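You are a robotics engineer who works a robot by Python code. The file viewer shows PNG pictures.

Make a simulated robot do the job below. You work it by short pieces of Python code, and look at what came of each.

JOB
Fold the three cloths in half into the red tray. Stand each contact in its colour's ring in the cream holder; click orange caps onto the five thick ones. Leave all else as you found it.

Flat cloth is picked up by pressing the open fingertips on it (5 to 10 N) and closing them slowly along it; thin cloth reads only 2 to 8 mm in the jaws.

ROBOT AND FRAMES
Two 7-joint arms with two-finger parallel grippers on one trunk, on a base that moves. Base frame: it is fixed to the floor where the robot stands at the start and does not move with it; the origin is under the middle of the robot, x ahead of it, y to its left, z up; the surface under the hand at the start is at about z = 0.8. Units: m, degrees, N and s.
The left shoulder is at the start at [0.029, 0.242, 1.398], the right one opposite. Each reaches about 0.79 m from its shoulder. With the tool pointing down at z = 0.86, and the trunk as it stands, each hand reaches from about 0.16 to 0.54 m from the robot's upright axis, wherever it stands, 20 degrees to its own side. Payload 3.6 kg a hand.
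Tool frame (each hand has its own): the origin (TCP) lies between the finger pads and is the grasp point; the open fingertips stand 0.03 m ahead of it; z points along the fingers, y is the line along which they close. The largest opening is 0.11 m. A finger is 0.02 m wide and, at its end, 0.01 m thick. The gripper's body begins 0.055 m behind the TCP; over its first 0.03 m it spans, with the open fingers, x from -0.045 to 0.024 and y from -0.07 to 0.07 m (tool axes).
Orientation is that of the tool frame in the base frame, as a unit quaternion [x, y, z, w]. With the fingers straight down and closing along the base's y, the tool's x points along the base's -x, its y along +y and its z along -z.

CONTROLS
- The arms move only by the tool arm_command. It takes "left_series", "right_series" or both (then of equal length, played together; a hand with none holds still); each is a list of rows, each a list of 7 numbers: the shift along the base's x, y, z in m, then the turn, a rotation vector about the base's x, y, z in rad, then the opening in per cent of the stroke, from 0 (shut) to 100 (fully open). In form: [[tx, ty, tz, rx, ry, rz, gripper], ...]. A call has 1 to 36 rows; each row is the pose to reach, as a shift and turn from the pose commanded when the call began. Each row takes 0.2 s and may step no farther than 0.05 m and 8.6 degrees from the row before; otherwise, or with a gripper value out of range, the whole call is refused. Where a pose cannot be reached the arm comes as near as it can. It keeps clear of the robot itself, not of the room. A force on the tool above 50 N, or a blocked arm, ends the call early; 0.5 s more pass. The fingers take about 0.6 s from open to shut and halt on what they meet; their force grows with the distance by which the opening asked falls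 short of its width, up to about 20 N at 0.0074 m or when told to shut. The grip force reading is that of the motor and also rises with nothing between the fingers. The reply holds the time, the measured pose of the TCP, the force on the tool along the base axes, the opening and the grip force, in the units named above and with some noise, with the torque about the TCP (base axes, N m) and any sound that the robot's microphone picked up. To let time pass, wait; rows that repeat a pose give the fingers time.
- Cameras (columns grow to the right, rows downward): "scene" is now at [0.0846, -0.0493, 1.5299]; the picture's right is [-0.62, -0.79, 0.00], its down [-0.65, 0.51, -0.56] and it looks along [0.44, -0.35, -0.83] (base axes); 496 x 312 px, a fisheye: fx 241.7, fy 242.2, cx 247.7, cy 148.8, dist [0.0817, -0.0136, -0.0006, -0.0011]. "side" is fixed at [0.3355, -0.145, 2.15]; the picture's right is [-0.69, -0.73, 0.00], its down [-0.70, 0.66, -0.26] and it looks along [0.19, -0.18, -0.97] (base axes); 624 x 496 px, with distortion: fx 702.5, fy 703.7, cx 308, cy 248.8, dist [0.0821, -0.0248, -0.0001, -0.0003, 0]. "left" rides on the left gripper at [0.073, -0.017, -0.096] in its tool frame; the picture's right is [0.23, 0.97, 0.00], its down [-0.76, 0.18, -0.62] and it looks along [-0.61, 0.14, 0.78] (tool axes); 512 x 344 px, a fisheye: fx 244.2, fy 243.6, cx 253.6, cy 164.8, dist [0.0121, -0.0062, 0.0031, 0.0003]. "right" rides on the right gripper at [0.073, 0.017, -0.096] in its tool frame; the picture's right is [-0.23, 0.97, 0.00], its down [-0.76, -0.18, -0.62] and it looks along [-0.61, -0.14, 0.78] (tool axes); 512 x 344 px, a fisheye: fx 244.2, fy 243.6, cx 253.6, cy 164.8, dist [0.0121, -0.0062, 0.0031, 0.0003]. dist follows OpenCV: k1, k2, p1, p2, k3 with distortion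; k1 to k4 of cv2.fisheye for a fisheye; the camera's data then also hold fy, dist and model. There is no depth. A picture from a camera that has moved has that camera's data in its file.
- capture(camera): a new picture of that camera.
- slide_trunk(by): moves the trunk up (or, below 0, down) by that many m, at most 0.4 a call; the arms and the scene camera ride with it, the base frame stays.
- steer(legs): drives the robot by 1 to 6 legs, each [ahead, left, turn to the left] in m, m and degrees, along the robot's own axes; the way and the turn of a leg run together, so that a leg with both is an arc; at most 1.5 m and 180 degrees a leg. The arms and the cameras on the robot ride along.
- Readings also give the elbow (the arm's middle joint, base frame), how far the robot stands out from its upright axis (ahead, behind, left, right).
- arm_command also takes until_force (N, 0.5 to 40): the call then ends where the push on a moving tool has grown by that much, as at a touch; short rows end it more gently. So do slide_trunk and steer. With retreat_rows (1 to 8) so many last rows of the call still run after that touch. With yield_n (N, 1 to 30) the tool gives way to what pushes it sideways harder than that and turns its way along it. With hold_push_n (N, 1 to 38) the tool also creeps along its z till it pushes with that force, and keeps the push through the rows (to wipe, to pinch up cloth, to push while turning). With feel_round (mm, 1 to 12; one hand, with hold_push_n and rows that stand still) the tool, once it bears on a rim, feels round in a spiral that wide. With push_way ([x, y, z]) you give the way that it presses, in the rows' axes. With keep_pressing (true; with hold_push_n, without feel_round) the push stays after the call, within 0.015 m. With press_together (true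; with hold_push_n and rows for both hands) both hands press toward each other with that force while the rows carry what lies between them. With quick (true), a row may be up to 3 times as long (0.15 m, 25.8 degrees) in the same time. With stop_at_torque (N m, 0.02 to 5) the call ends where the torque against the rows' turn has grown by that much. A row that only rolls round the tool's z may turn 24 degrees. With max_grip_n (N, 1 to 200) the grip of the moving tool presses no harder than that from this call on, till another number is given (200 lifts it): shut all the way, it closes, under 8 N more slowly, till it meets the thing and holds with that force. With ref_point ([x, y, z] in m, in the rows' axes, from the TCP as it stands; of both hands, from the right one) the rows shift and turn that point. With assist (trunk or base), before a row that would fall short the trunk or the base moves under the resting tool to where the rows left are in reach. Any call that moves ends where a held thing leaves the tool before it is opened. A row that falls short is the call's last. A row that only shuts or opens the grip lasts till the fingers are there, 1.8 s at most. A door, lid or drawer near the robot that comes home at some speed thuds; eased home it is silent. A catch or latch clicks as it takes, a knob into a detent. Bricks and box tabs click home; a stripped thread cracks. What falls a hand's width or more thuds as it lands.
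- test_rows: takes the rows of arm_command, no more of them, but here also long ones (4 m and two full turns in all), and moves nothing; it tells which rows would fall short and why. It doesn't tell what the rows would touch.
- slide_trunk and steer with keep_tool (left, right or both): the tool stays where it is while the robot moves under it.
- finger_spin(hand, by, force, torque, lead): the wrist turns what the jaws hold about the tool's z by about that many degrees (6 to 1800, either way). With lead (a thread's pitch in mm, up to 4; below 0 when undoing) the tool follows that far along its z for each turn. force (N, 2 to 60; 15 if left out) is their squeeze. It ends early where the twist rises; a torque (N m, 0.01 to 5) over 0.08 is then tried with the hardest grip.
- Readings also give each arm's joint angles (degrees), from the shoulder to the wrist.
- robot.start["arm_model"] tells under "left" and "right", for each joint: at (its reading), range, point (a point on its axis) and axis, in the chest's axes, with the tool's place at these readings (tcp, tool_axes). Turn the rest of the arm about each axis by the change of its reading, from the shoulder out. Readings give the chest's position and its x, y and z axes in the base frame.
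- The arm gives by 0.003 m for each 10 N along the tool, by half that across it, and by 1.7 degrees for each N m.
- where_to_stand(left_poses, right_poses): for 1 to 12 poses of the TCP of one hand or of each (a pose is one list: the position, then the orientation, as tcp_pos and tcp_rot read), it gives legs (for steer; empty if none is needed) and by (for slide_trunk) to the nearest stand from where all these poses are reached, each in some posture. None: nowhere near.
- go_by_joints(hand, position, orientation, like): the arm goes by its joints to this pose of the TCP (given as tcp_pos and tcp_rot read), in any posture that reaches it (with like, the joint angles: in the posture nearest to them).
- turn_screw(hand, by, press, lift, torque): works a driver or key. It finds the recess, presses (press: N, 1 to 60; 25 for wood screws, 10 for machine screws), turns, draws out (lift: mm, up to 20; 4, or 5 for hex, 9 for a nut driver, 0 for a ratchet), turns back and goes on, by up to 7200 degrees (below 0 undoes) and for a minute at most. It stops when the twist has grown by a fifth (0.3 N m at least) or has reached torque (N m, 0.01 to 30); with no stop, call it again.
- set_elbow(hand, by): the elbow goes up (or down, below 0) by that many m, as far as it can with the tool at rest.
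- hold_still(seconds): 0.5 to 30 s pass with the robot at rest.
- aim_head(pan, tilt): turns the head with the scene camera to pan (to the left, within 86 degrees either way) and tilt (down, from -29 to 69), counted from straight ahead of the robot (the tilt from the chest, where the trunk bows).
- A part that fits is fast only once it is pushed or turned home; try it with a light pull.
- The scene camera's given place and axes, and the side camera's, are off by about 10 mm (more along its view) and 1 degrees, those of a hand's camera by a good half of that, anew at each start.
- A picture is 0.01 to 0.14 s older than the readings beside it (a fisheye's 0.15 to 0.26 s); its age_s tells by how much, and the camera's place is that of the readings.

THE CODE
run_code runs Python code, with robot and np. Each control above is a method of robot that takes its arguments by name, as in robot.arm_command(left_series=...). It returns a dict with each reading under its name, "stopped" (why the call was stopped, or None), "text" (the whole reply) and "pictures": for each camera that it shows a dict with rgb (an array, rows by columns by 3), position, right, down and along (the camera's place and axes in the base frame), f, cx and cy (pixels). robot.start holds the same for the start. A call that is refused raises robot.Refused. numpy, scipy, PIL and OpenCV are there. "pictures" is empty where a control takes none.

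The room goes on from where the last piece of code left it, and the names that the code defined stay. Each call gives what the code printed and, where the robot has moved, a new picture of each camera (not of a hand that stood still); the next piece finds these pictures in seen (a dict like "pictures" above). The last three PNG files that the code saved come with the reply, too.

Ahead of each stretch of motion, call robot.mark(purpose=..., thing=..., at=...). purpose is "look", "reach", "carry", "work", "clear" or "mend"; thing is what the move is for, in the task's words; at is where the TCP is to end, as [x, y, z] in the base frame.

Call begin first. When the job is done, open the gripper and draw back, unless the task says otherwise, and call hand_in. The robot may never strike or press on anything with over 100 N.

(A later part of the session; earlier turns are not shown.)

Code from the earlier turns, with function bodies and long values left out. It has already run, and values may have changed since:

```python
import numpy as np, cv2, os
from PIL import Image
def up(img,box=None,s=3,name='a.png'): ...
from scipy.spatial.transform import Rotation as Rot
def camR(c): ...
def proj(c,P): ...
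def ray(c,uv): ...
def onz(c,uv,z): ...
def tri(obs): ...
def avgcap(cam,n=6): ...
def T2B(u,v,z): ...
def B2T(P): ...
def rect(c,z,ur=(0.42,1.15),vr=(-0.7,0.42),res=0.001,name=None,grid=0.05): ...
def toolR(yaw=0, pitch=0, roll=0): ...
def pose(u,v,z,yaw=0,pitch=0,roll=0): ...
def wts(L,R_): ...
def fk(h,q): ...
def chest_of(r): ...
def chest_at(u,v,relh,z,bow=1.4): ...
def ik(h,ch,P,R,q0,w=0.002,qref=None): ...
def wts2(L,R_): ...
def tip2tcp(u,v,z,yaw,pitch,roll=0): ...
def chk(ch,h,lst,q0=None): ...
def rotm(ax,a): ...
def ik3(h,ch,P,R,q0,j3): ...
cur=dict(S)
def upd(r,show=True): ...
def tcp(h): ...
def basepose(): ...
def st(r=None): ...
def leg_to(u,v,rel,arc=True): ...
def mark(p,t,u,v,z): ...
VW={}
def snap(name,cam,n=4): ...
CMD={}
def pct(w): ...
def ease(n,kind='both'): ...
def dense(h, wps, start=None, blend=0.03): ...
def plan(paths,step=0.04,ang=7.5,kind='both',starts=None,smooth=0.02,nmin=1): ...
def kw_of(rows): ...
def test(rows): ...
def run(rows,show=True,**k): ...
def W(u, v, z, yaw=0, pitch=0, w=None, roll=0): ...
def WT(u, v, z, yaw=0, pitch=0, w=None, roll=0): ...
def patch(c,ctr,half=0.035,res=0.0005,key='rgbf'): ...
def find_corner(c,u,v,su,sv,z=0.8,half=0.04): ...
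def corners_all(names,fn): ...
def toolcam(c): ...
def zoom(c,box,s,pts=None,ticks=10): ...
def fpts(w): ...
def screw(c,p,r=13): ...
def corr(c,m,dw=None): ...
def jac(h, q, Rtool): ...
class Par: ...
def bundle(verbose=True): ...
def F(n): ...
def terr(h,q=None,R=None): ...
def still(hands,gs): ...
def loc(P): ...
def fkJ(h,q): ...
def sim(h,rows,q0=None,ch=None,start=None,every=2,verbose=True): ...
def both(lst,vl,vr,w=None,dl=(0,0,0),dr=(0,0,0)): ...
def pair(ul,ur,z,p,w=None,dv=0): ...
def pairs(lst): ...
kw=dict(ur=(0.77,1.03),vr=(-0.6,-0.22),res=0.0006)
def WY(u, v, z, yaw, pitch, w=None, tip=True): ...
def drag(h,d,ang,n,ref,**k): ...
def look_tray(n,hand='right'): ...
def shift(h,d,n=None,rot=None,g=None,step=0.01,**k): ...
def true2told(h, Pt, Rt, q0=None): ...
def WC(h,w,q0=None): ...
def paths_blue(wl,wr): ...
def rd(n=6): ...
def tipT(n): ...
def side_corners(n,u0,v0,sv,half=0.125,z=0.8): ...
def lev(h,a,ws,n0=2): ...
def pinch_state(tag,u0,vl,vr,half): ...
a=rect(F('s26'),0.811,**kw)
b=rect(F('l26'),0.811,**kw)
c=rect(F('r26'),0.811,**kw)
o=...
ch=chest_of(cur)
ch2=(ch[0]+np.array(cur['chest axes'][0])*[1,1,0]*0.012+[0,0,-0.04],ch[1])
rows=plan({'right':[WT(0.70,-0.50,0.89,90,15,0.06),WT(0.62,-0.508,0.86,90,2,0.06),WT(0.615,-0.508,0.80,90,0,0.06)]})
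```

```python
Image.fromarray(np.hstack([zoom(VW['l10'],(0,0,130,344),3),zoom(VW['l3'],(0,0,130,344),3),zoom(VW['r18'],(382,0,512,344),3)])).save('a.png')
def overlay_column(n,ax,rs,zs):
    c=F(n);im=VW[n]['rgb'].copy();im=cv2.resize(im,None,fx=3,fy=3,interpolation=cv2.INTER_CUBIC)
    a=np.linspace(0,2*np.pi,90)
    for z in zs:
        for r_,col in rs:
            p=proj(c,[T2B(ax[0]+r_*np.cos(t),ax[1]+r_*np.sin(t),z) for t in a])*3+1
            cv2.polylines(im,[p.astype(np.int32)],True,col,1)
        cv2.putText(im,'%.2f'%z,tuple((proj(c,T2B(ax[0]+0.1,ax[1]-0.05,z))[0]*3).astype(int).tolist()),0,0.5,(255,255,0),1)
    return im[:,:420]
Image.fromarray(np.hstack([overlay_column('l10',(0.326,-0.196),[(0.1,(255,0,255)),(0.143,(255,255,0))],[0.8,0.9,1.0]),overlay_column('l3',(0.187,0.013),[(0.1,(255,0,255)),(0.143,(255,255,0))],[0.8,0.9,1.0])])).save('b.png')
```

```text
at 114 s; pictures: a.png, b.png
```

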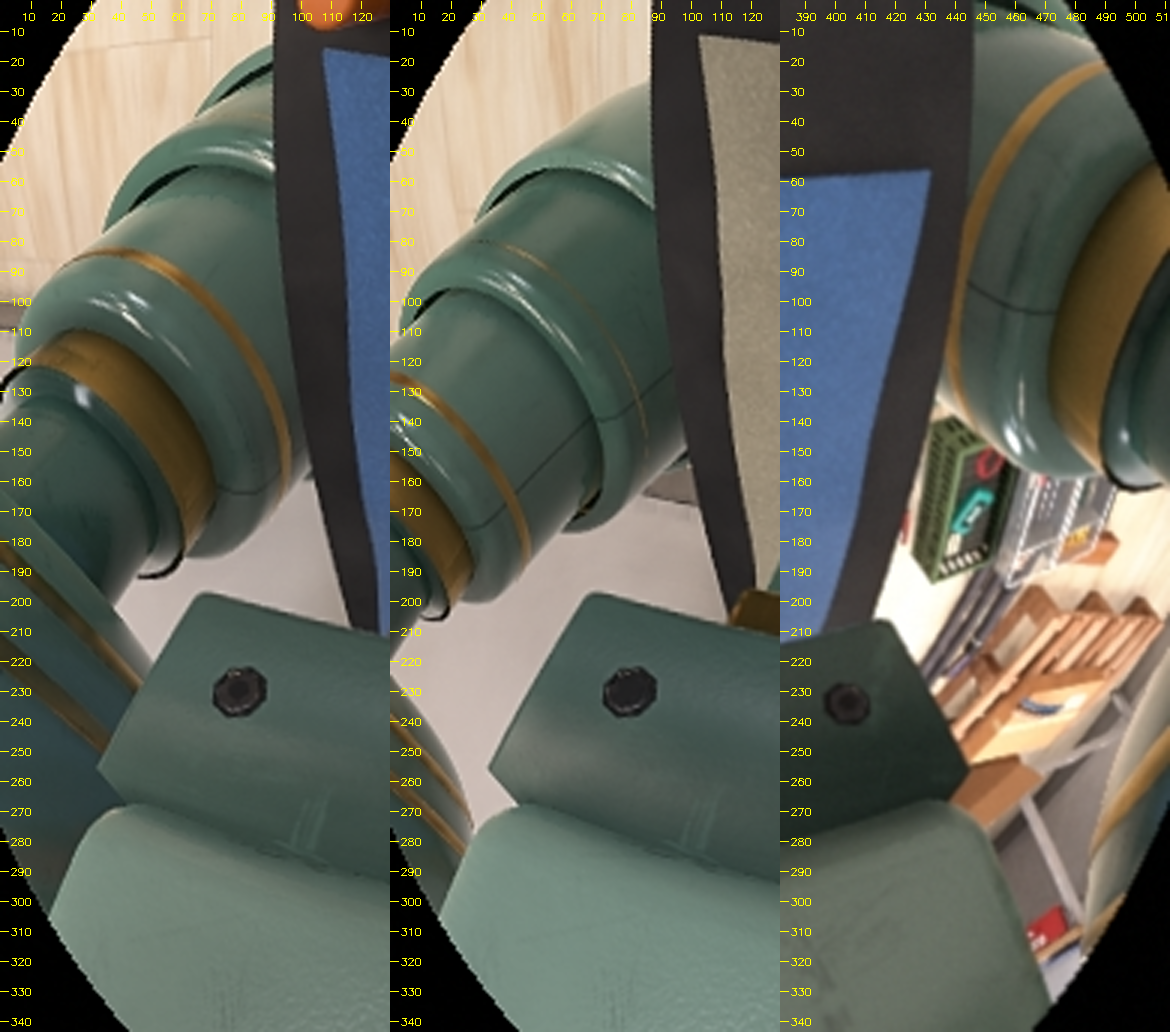

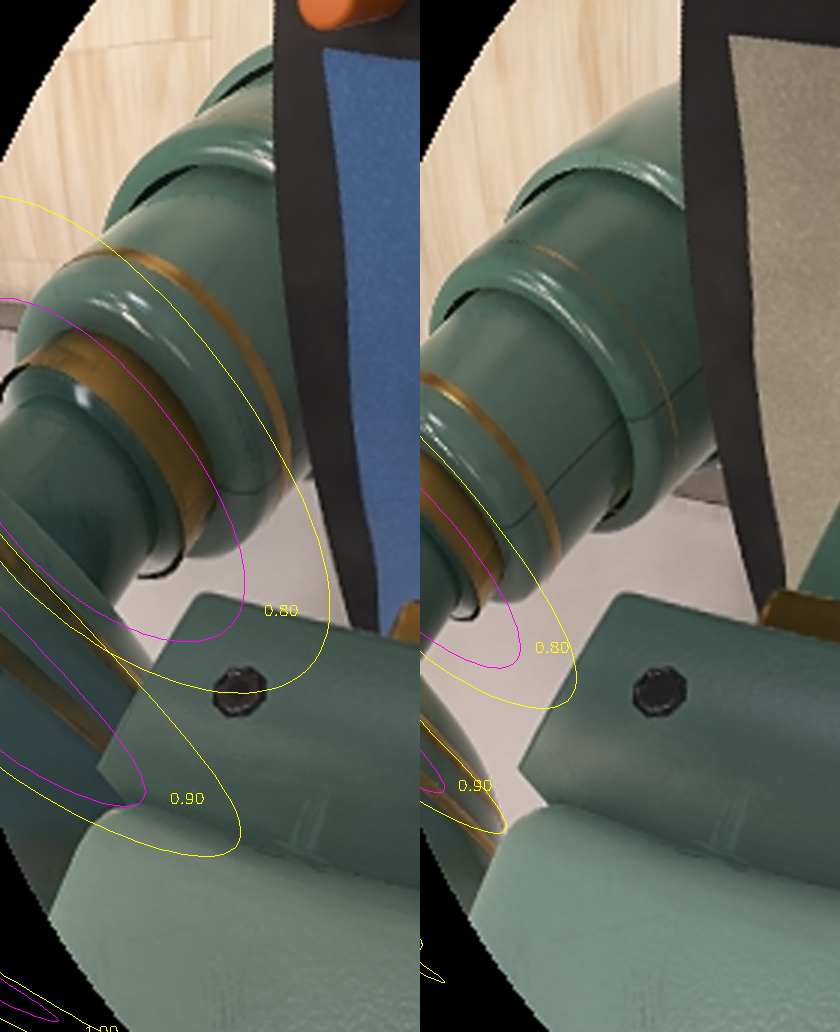

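```python
def midplane(n,pp,base):
    c=F(n);o=B2T(c['position']);a=np.radians(base[2]);fx=np.array([np.cos(a),np.sin(a),0]);fy=np.array([-np.sin(a),np.cos(a),0]);b=np.array([base[0],base[1],0])
    for p in pp:
        d=B2T(ray(c,p)[0]);out=[]
        for y in(0.08,0,-0.08):
            t=(y-(o-b)@fy)/(d@fy);X=o+t*d;out.append((round(float((X-b)@fx),3),round(float(X[2]),3)))
        print(n,p,out)
midplane('l10',[(3,165),(20,182),(36,203),(50,221),(62,184),(85,172)],(0.326,-0.196,-12.1))
midplane('l3',[(3,228),(15,250),(27,280)],(0.187,0.013,7.4))
midplane('r18',[(508,220),(497,245),(488,275),(483,315)],(0.328,-0.198,-3.5))
Image.fromarray(np.hstack([zoom(VW['l18'],(0,0,130,344),3),zoom(VW['l5'],(0,0,130,344),3),zoom(VW['l24'],(0,0,130,344),3)])).save('a.png')
Image.fromarray(zoom(VW['s26'],(260,280,480,460),5)).save('b.png')
```

```text
l10 (3, 165) [(0.043, 0.866), (-0.032, 0.818), (-0.107, 0.769)]
l10 (20, 182) [(0.075, 0.874), (0.013, 0.829), (-0.048, 0.784)]
l10 (36, 203) [(0.104, 0.886), (0.054, 0.845), (0.005, 0.805)]
l10 (50, 221) [(0.125, 0.895), (0.085, 0.859), (0.045, 0.823)]
l10 (62, 184) [(0.115, 0.856), (0.071, 0.803), (0.026, 0.75)]
l10 (85, 172) [(0.128, 0.832), (0.09, 0.769), (0.051, 0.706)]
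l3 (3, 228) [(0.215, 0.907), (0.104, 0.872), (-0.007, 0.837)]
l3 (15, 250) [(0.25, 0.924), (0.155, 0.897), (0.061, 0.87)]
l3 (27, 280) [(0.281, 0.946), (0.202, 0.929), (0.123, 0.912)]
r18 (508, 220) [(0.05, 0.858), (0.159, 0.894), (0.267, 0.93)]
r18 (497, 245) [(0.086, 0.877), (0.177, 0.904), (0.268, 0.93)]
r18 (488, 275) [(0.114, 0.898), (0.191, 0.914), (0.269, 0.931)]
r18 (483, 315) [(0.135, 0.925), (0.202, 0.928), (0.269, 0.932)]
at 114 s; pictures: a.png, b.png
```

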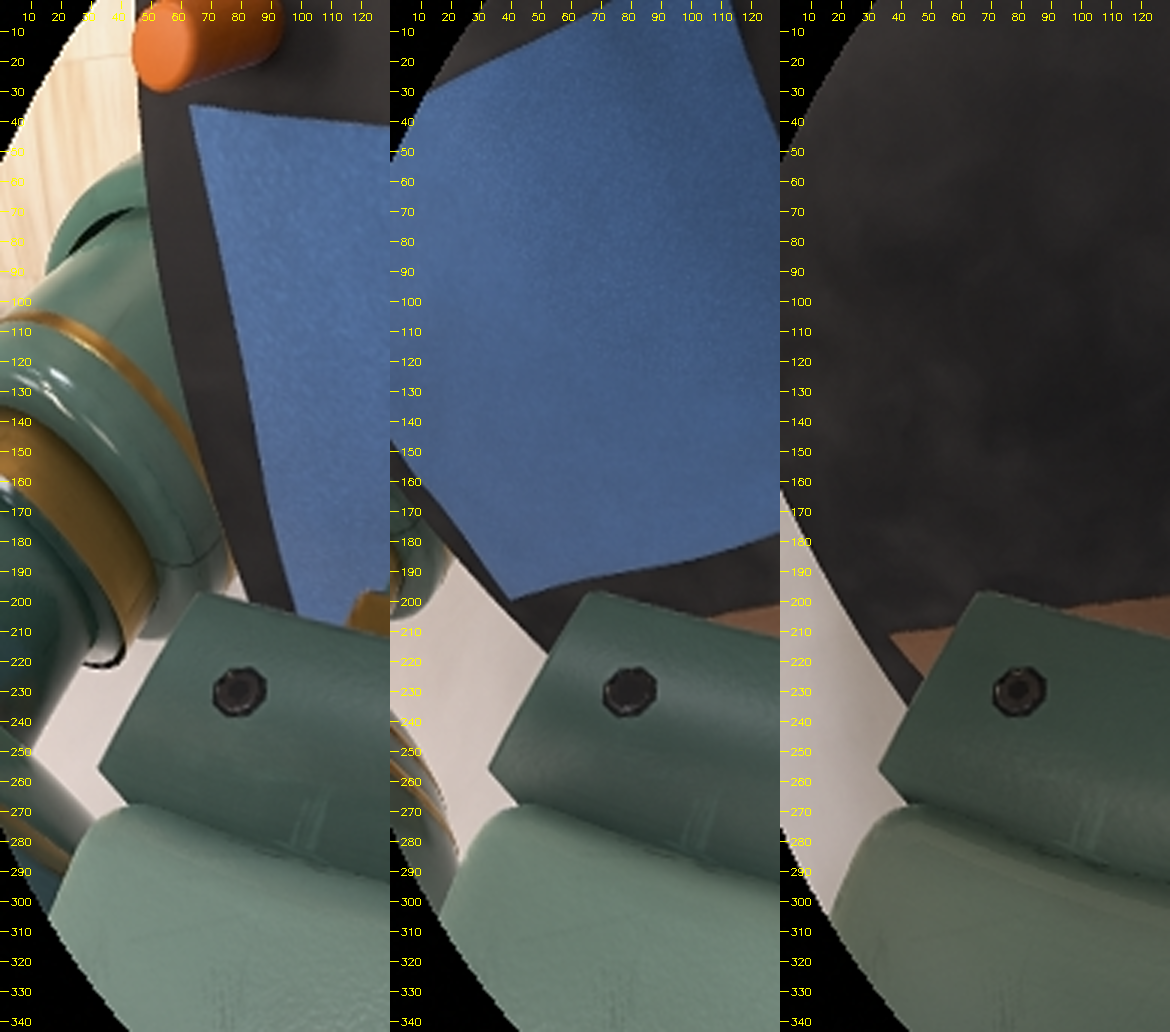

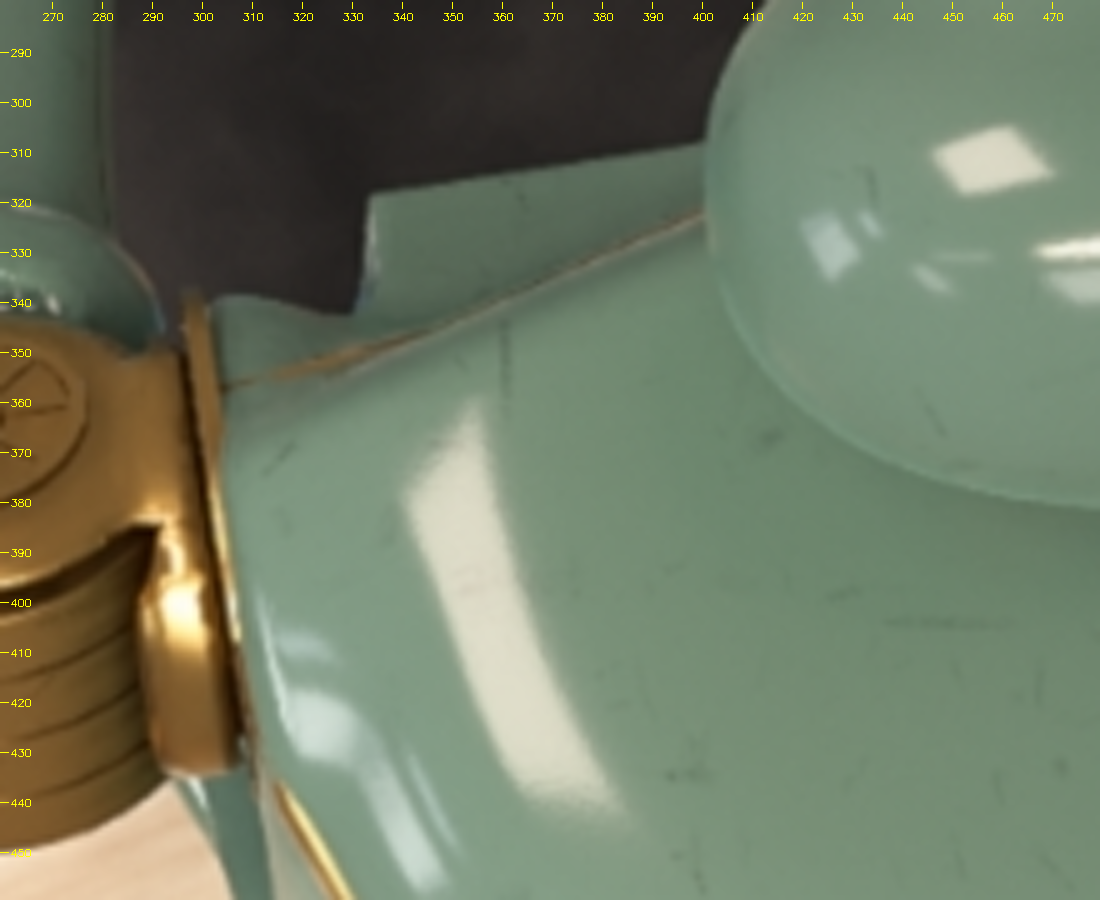

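```python
mark('mend','blue cloth',0.958,-0.327,0.836)
rows=plan({'left':[WY(0.90,-0.325,0.895,-35,31,0.04),WY(0.955,-0.327,0.895,-4,31,0.042)]},step=0.03)
sim('left',rows['left'],every=4)
if test(rows):
    run(rows,show=False)
    r=upd(robot.slide_trunk(by=-0.05,keep_tool='right'))
    look_tray(27,'left')
```

```text
left 0 [ 0.805 -0.321  0.926] [  53.    2.  -71.   84.   55. -115.   31.] elbow [ 0.657 -0.035  1.066] err 0.0
   left 4 [ 0.838 -0.319  0.924] [  52.    3.  -63.   80.   52. -103.   39.] elbow [ 0.657 -0.025  1.064] err 0.0
   left 8 [ 0.882 -0.317  0.921] [ 50.   4. -54.  75.  48. -87.  51.] elbow [ 0.654 -0.017  1.058] err 0.0
   left 12 [ 0.926 -0.323  0.921] [ 54.  -6. -51.  56.  37. -87.  72.] elbow [ 0.657 -0.071  1.082] err 0.0
   left 14 [ 0.94  -0.326  0.921] [ 58. -10. -50.  46.  33. -85.  78.] elbow [ 0.659 -0.095  1.102] err 0.0
test 15 rows: every row is in reach
t 118.8 base [  0.328  -0.195 -12.2  ] chest [ 0.37  -0.201  1.219] bow 6.9 out [0.66, 0.32, 0.31, 0.31]
  left tcp [ 0.9395 -0.3259  0.8709] z [ 0.512 -0.041 -0.858] x [-0.856  0.062 -0.513] w 0.0422 gf 0.1 F [-0.1  0.5  0.3] 
      elbow [ 0.622 -0.129  1.019] q [48.5, -20.5, -20.3, 53.2, 6.4, -87.6, 63.2]
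  right tcp [ 0.802  -0.4913  0.9285] z [ 0.5    0.005 -0.866] x [ 0.004 -1.    -0.004] w 0.0362 gf 0.0 F [ 0.4  0.4 -0.3] 
      elbow [ 0.467 -0.47   0.933] q [26.5, 0.6, -5.6, 110.1, 142.9, 123.9, 43.0]
at 119 s; pictures: scene, left, side, a.png
```

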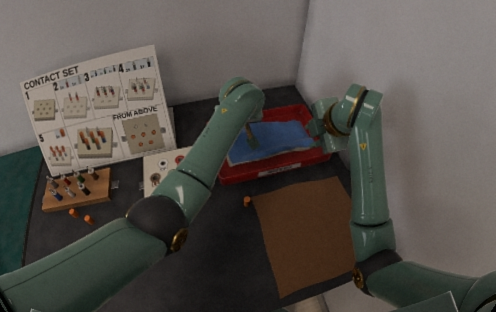

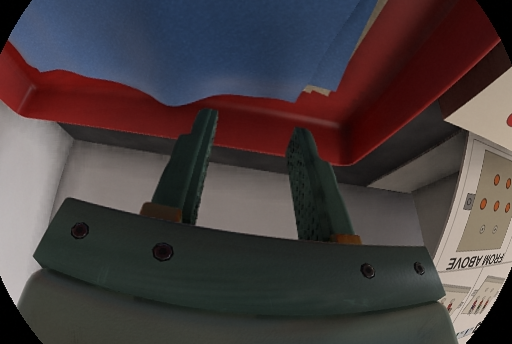

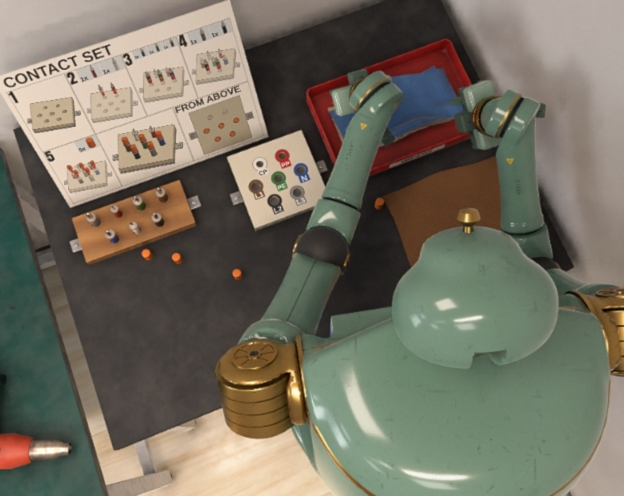

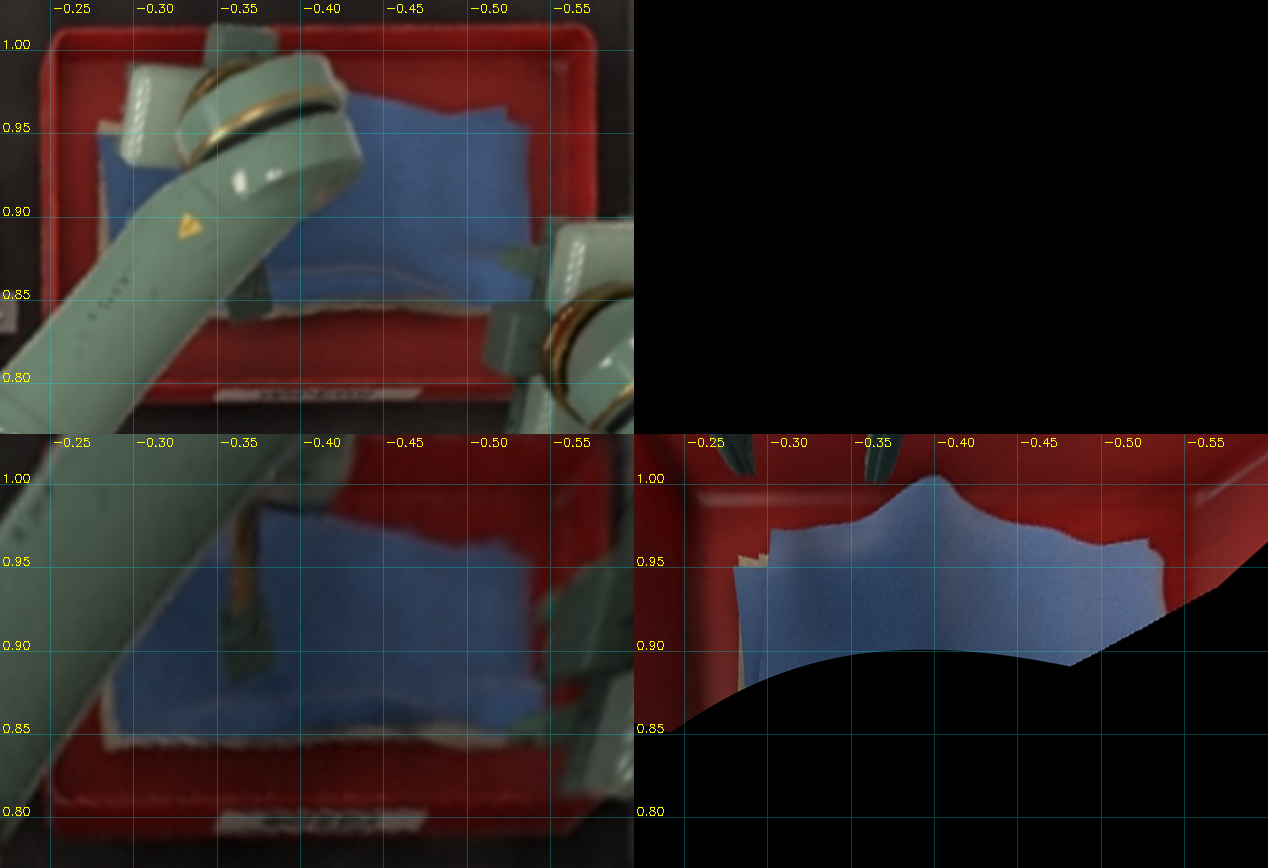

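```python
e,ea=terr('left');print(e,ea)
def wl_(z): 
    w=WY(0.9736-e[0],-0.328-e[1],z,-2,31,0.037);return (w[0],Rot.from_rotvec(-np.radians(T2B(ea[0],0,0))).as_matrix()@w[1],w[2])
t2=plan({'left':[wl_(0.83),wl_(0.803)]},step=0.01)
if test(t2):
    run(plan({'left':[wl_(0.83),wl_(0.8135)]},step=0.01),show=False)
    r=run(still(('left',),[CMD['left']]*5),hold_push_n=5,push_way=[0,0,-1]);print(B2T(cur['left_wrist_torque']))
```

```text
[ 0.     -0.002   0.0014] [-0.3765 -0.0928 -0.0088]
test 6 rows: every row is in reach
  * left_mean force : [0.06, 0.47, 2.46]
  * right_mean force : [0.3, 0.33, -0.25]
  * left joints allow a turn about the tool's z of : [260.0, -110.0]
t 121.9 base [  0.328  -0.195 -12.2  ] chest [ 0.369 -0.201  1.219] bow 6.9 out [0.68, 0.32, 0.31, 0.31]
  left tcp [ 0.9589 -0.3257  0.8344] z [ 0.518 -0.009 -0.855] x [-0.855  0.034 -0.518] w 0.0363 gf 0.1 F [-0.3 -0.1  4.8] 
      elbow [ 0.651 -0.132  1.053] q [57.7, -18.8, -29.9, 32.1, 9.3, -73.7, 69.1]
  right tcp [ 0.8017 -0.4911  0.928 ] z [ 0.499  0.008 -0.866] x [ 0.004 -1.    -0.007] w 0.0362 gf 0.0 F [ 0.   0.2 -0.5] 
      elbow [ 0.466 -0.469  0.933] q [26.4, 0.5, -5.6, 110.0, 142.9, 123.7, 43.0]
[-0.1095 -0.0225 -0.05  ]
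at 122 s; pictures: scene, left, side
```

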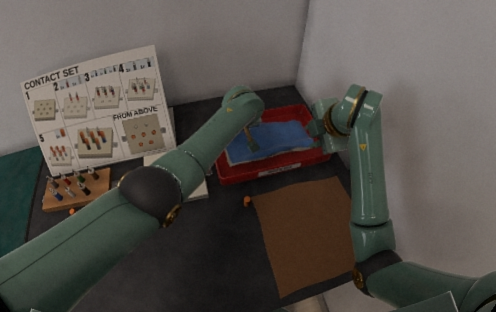

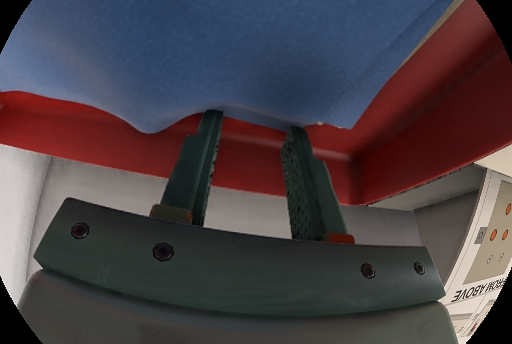

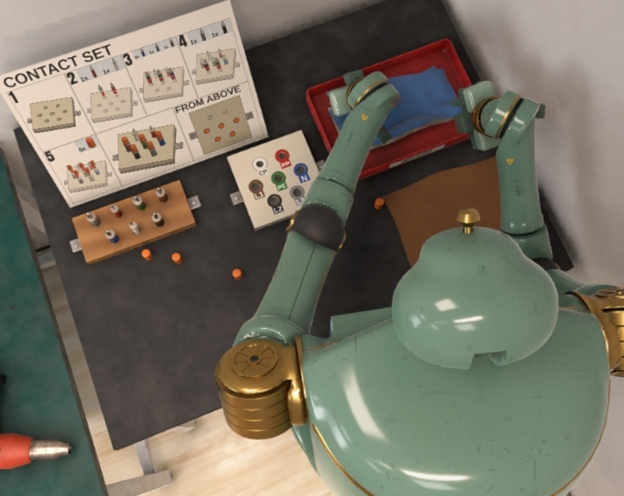

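```python
r=run(still(('left',),[pct(0.028),pct(0.02),pct(0.012),0,0,0]),hold_push_n=6,push_way=[0,0,-1])
look_tray(28,'left')
Image.fromarray(zoom(VW['h28'],(150,0,390,200),5)).save('b.png')
```

```text
* left_mean force : [-0.23, -0.09, 5.96]
  * right_mean force : [0.36, 0.39, -0.26]
  * left joints allow a turn about the tool's z of : [260.0, -110.0]
t 128.4 base [  0.328  -0.195 -12.2  ] chest [ 0.369 -0.201  1.219] bow 6.9 out [0.67, 0.32, 0.31, 0.31]
  left tcp [ 0.9586 -0.3258  0.8344] z [ 0.52  -0.008 -0.854] x [-0.854  0.032 -0.52 ] w 0.0026 gf 5.2 F [-0.  -0.4  6. ] 
      elbow [ 0.652 -0.132  1.054] q [57.8, -19.0, -29.8, 31.7, 9.1, -73.5, 69.4]
  right tcp [ 0.8015 -0.4912  0.9285] z [ 0.499  0.008 -0.866] x [ 0.004 -1.    -0.007] w 0.0362 gf 0.1 F [ 0.1  0.7 -0.4] 
      elbow [ 0.466 -0.469  0.933] q [26.4, 0.5, -5.6, 110.1, 142.9, 123.7, 43.0]
at 128 s; pictures: scene, left, side, a.png, b.png
```

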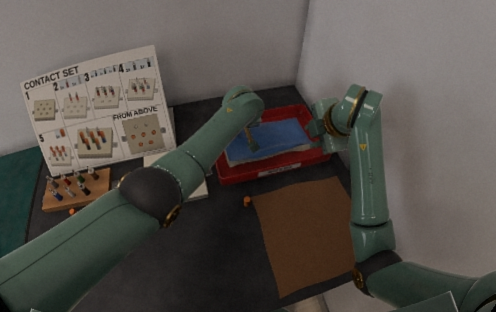

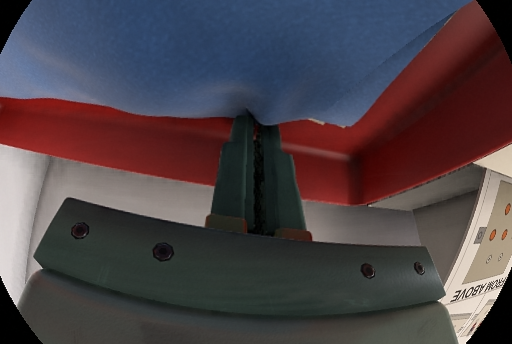

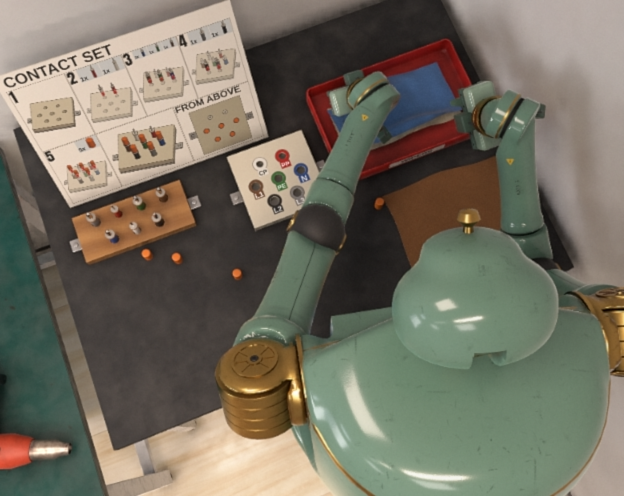

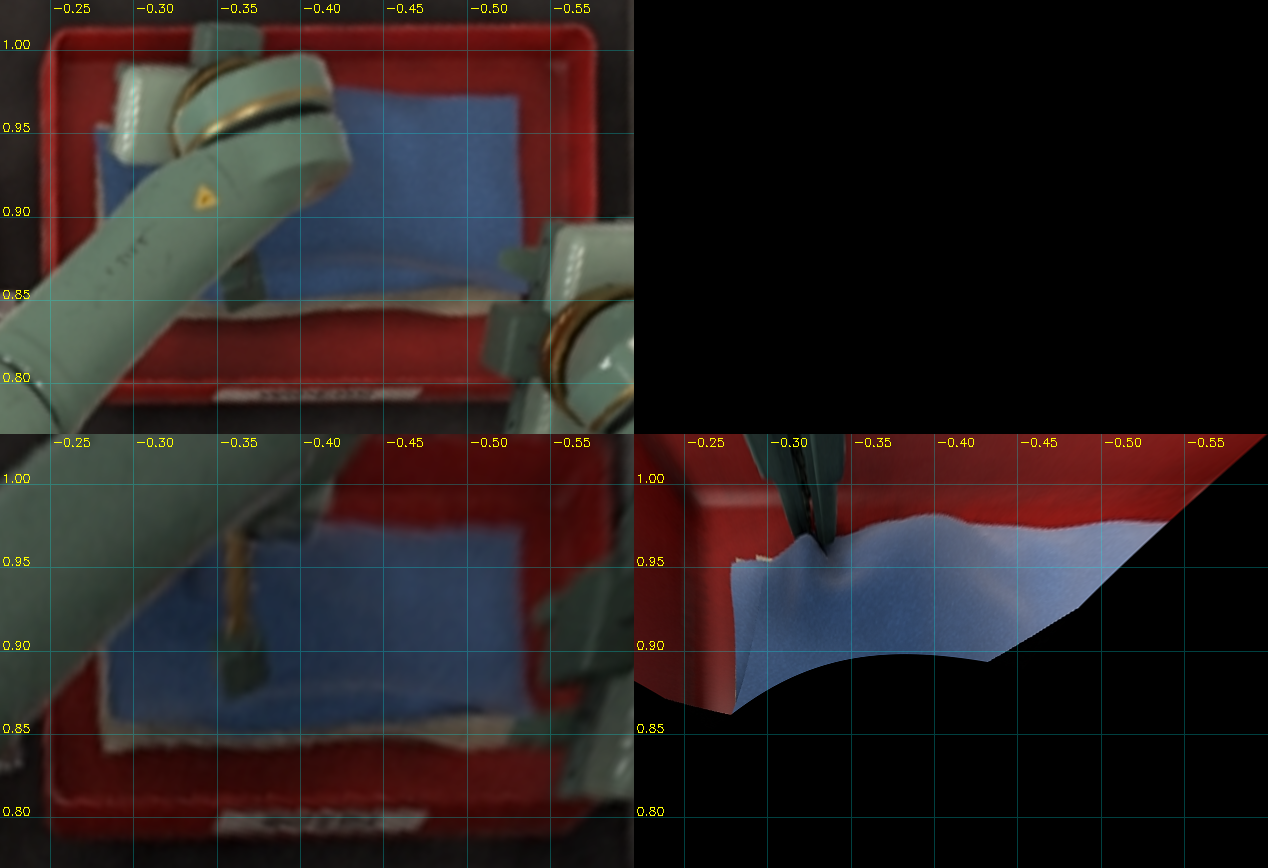

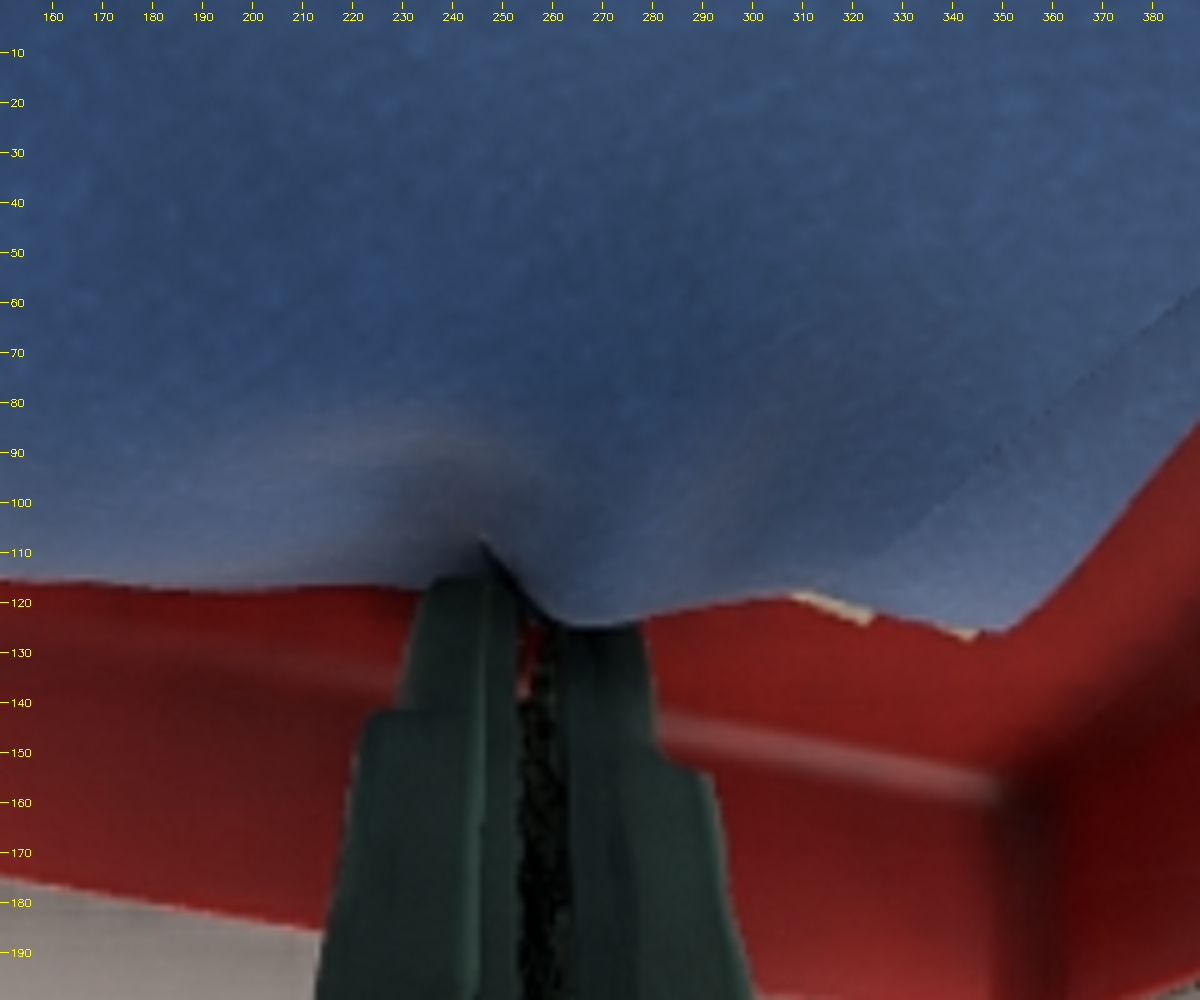

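```python
CMD['left']=pct(0.003)
P,R=tcp('left')
r=drag('left',(0,0.009),0,3,[0,0,0],hold_push_n=4,push_way=[0,0,-1])
mark('clear','blue cloth',0.93,-0.32,0.90)
P,R=tcp('left')
run(plan({'left':[(P+T2B(0.002,0,0.012),R,None),(P+T2B(0.002,0,0.04),R,None),WY(0.935,-0.32,0.885,-12,31,0.02)]},step=0.015))
look_tray(29,'left')
```

```text
* left joints allow a turn about the tool's z of : [260.0, -110.0]
t 129.7 base [  0.328  -0.195 -12.2  ] chest [ 0.369 -0.202  1.219] bow 6.9 out [0.67, 0.32, 0.31, 0.31]
  left tcp [ 0.9583 -0.3171  0.8345] z [ 0.52  -0.013 -0.854] x [-0.853  0.033 -0.52 ] w 0.0029 gf 1.7 F [-0.3 -0.6  4.3] 
      elbow [ 0.647 -0.122  1.04 ] q [55.0, -17.2, -29.2, 37.7, 9.7, -76.2, 68.5]
  right tcp [ 0.8017 -0.4913  0.9283] z [ 0.499  0.008 -0.866] x [ 0.004 -1.    -0.007] w 0.0362 gf 0.1 F [ 0.4  0.4 -0.3] 
      elbow [ 0.467 -0.47   0.933] q [26.4, 0.5, -5.6, 110.1, 142.9, 123.7, 43.0]
  * left joints allow a turn about the tool's z of : [270.0, -30.0]
t 131.9 base [  0.328  -0.195 -12.2  ] chest [ 0.37  -0.201  1.22 ] bow 6.9 out [0.63, 0.32, 0.31, 0.31]
  left tcp [ 0.9201 -0.316   0.9076] z [ 0.501 -0.103 -0.859] x [-0.841  0.175 -0.511] w 0.0202 gf 0.0 F [-0.1  0.3 -0.3] 
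      elbow [ 0.627 -0.096  1.001] q [46.3, -13.1, -29.6, 69.7, 24.2, -101.2, 63.9]
  right tcp [ 0.8021 -0.4913  0.928 ] z [ 0.499  0.008 -0.866] x [ 0.004 -1.    -0.007] w 0.0362 gf 0.0 F [-0.   0.3 -0.2] 
      elbow [ 0.467 -0.469  0.933] q [26.4, 0.5, -5.5, 110.0, 142.9, 123.6, 43.0]
at 132 s; pictures: scene, left, side, a.png
```

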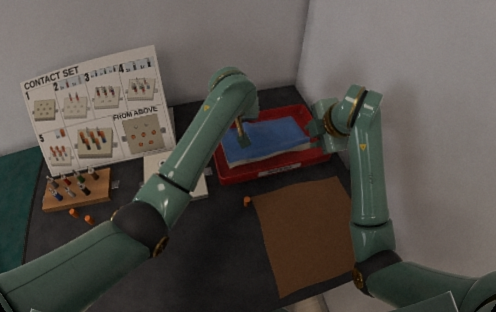

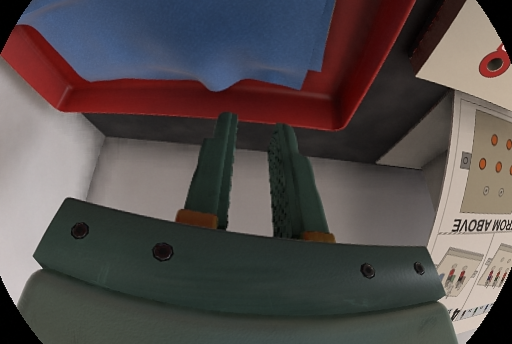

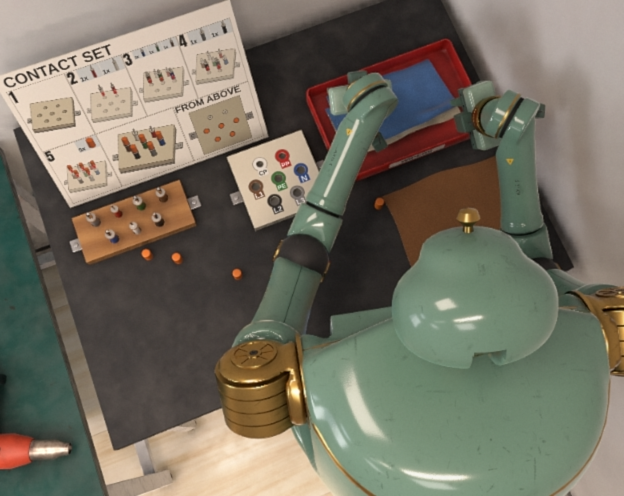

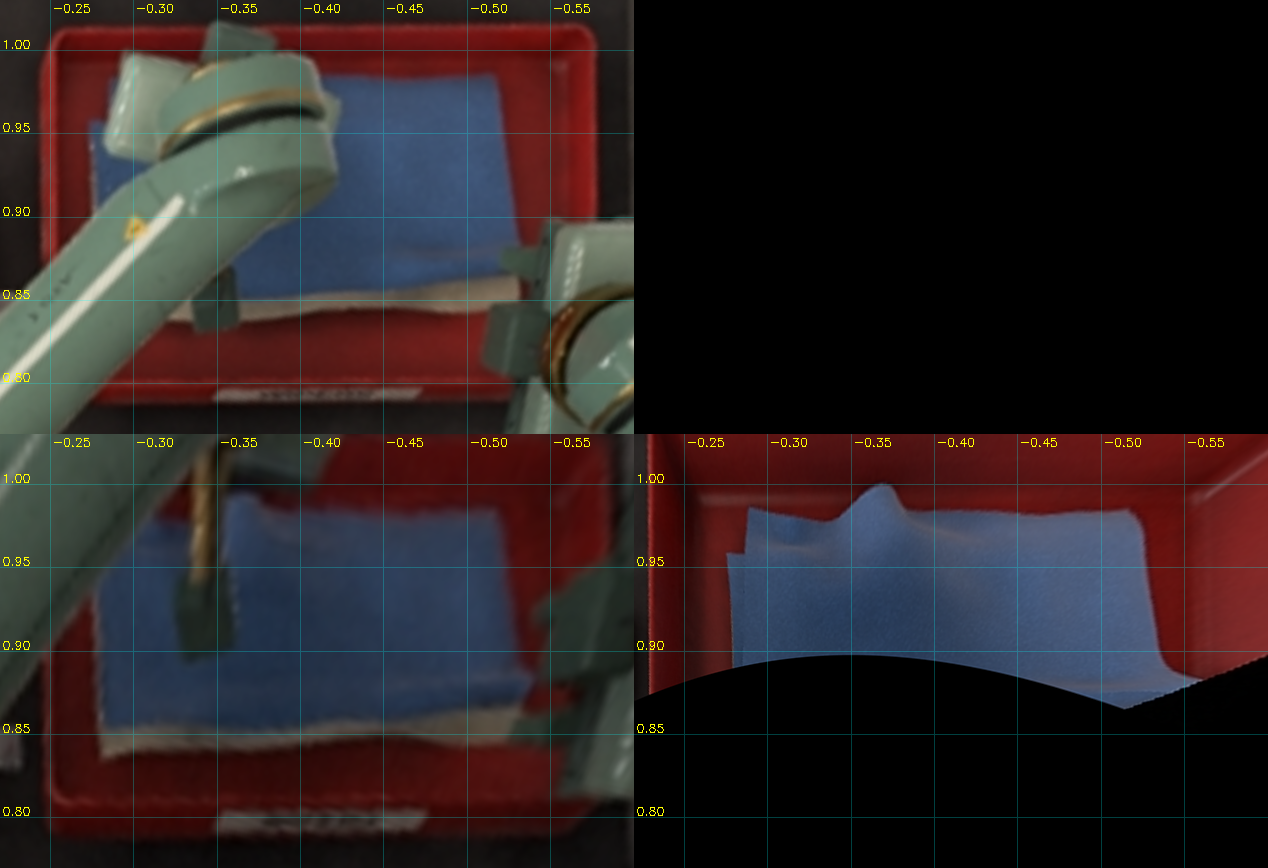

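```python
Image.fromarray(zoom(VW['h29'],(40,0,360,130),4)).save('b.png')
mark('mend','blue cloth',0.96,-0.317,0.836)
e,ea=terr('left')
def wl_(z,w=0.041): 
    x=WY(0.9755-e[0],-0.3195-e[1],z,-1,31,w);return (x[0],Rot.from_rotvec(-np.radians(T2B(ea[0]+0.4,0,0))).as_matrix()@x[1],x[2])
t2=plan({'left':[wl_(0.84),wl_(0.804)]},step=0.015)
if test(t2):
    run(plan({'left':[wl_(0.84),wl_(0.8135)]},step=0.015),show=False)
    g=CMD['left']
    r=run(still(('left',),[g]*4+[pct(0.033),pct(0.025),pct(0.017),pct(0.009),0,0]),hold_push_n=6,push_way=[0,0,-1])
    look_tray(30,'left')
```

```text
test 8 rows: every row is in reach
  * left_mean force : [0.15, 0.56, 4.86]
  * right_mean force : [0.13, 0.24, -0.23]
  * left joints allow a turn about the tool's z of : [260.0, -110.0]
t 136.5 base [  0.328  -0.195 -12.2  ] chest [ 0.37  -0.202  1.22 ] bow 6.9 out [0.67, 0.32, 0.31, 0.31]
  left tcp [ 0.9599 -0.3172  0.8346] z [ 0.52  -0.017 -0.854] x [-0.854  0.019 -0.52 ] w 0.0029 gf 16.5 F [0.1 0.3 5. ] 
      elbow [ 0.652 -0.118  1.043] q [56.1, -15.9, -33.3, 37.1, 13.7, -76.0, 70.8]
  right tcp [ 0.8018 -0.4913  0.928 ] z [ 0.499  0.008 -0.866] x [ 0.004 -1.    -0.007] w 0.0362 gf 0.1 F [ 0.1  0.2 -0.1] 
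      elbow [ 0.467 -0.469  0.933] q [26.4, 0.5, -5.5, 110.0, 142.9, 123.6, 43.0]
at 137 s; pictures: scene, left, side, b.png, a.png
```

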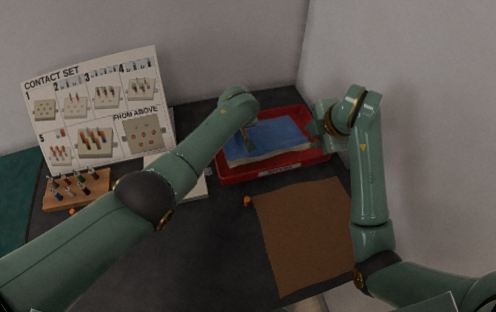

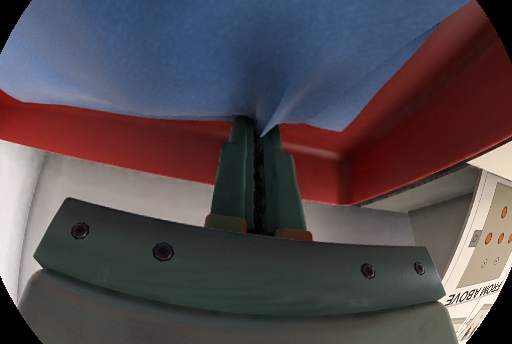

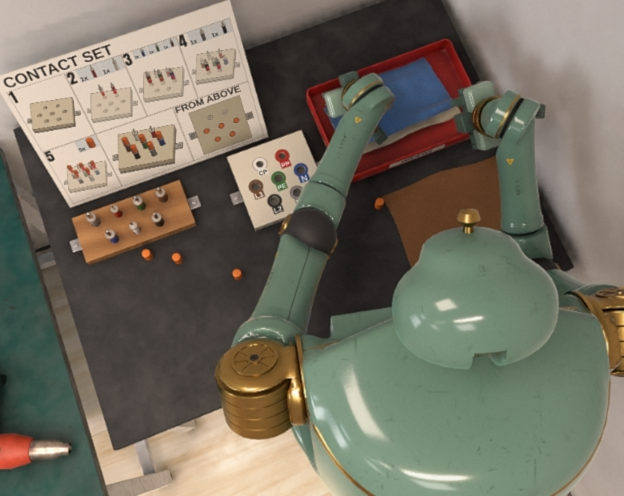

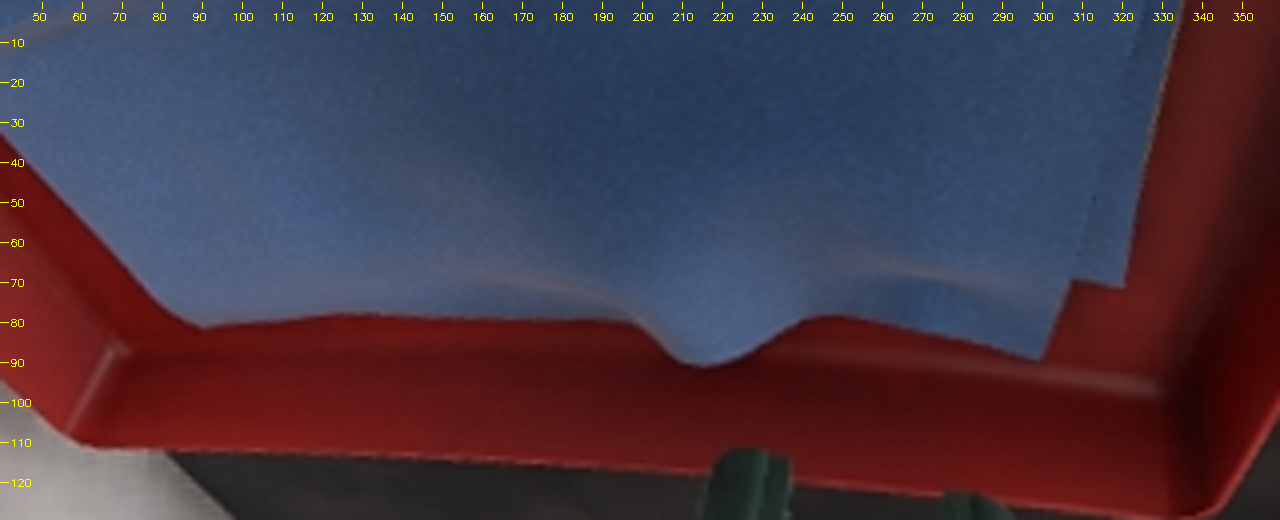

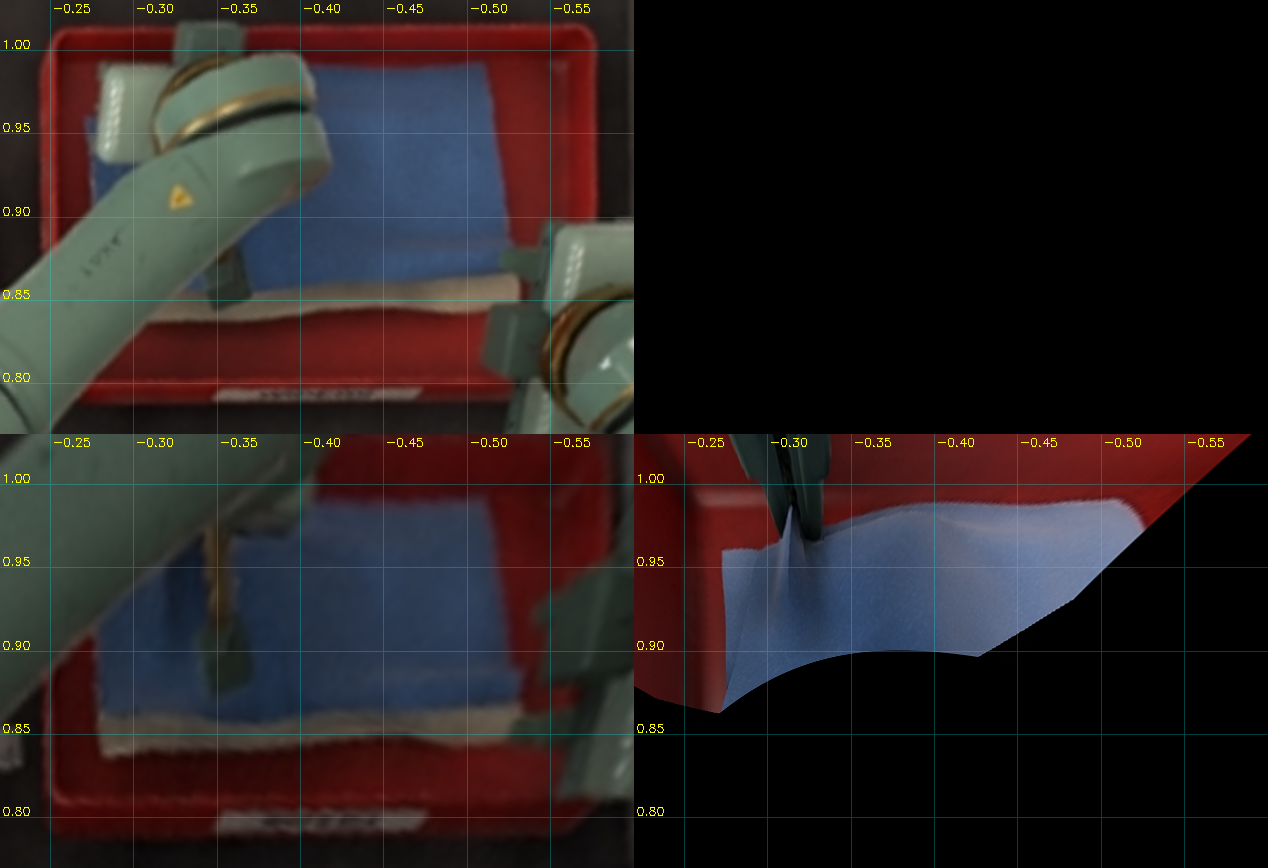

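```python
CMD['left']=0
run(plan({'left':[WY(0.974,-0.3175,0.825,-1,31),WY(0.955,-0.315,0.838,-1,31),WY(0.938,-0.312,0.836,-1,31),WY(0.944,-0.313,0.826,-1,31),WY(0.948,-0.319,0.819,-1,31)]},step=0.007,smooth=0.004))
look_tray(31,'left')
Image.fromarray(zoom(VW['h31'],(150,0,390,200),5)).save('b.png')
```

```text
* left joints allow a turn about the tool's z of : [270.0, -50.0]
t 139.8 base [  0.328  -0.195 -12.2  ] chest [ 0.37  -0.201  1.22 ] bow 6.9 out [0.64, 0.32, 0.31, 0.31]
  left tcp [ 0.9325 -0.318   0.8417] z [ 0.514 -0.002 -0.858] x [-0.858  0.014 -0.514] w 0.0029 gf 16.3 F [ 0.1  0.2 -0.1] 
      elbow [ 0.631 -0.112  1.015] q [49.2, -15.6, -31.9, 50.2, 13.0, -86.2, 73.4]
  right tcp [ 0.802  -0.4912  0.9281] z [ 0.499  0.008 -0.866] x [ 0.004 -1.    -0.007] w 0.0362 gf 0.1 F [ 0.   0.2 -0.1] 
      elbow [ 0.467 -0.469  0.933] q [26.4, 0.5, -5.5, 110.0, 142.9, 123.6, 43.0]
at 140 s; pictures: scene, left, side, a.png, b.png
```

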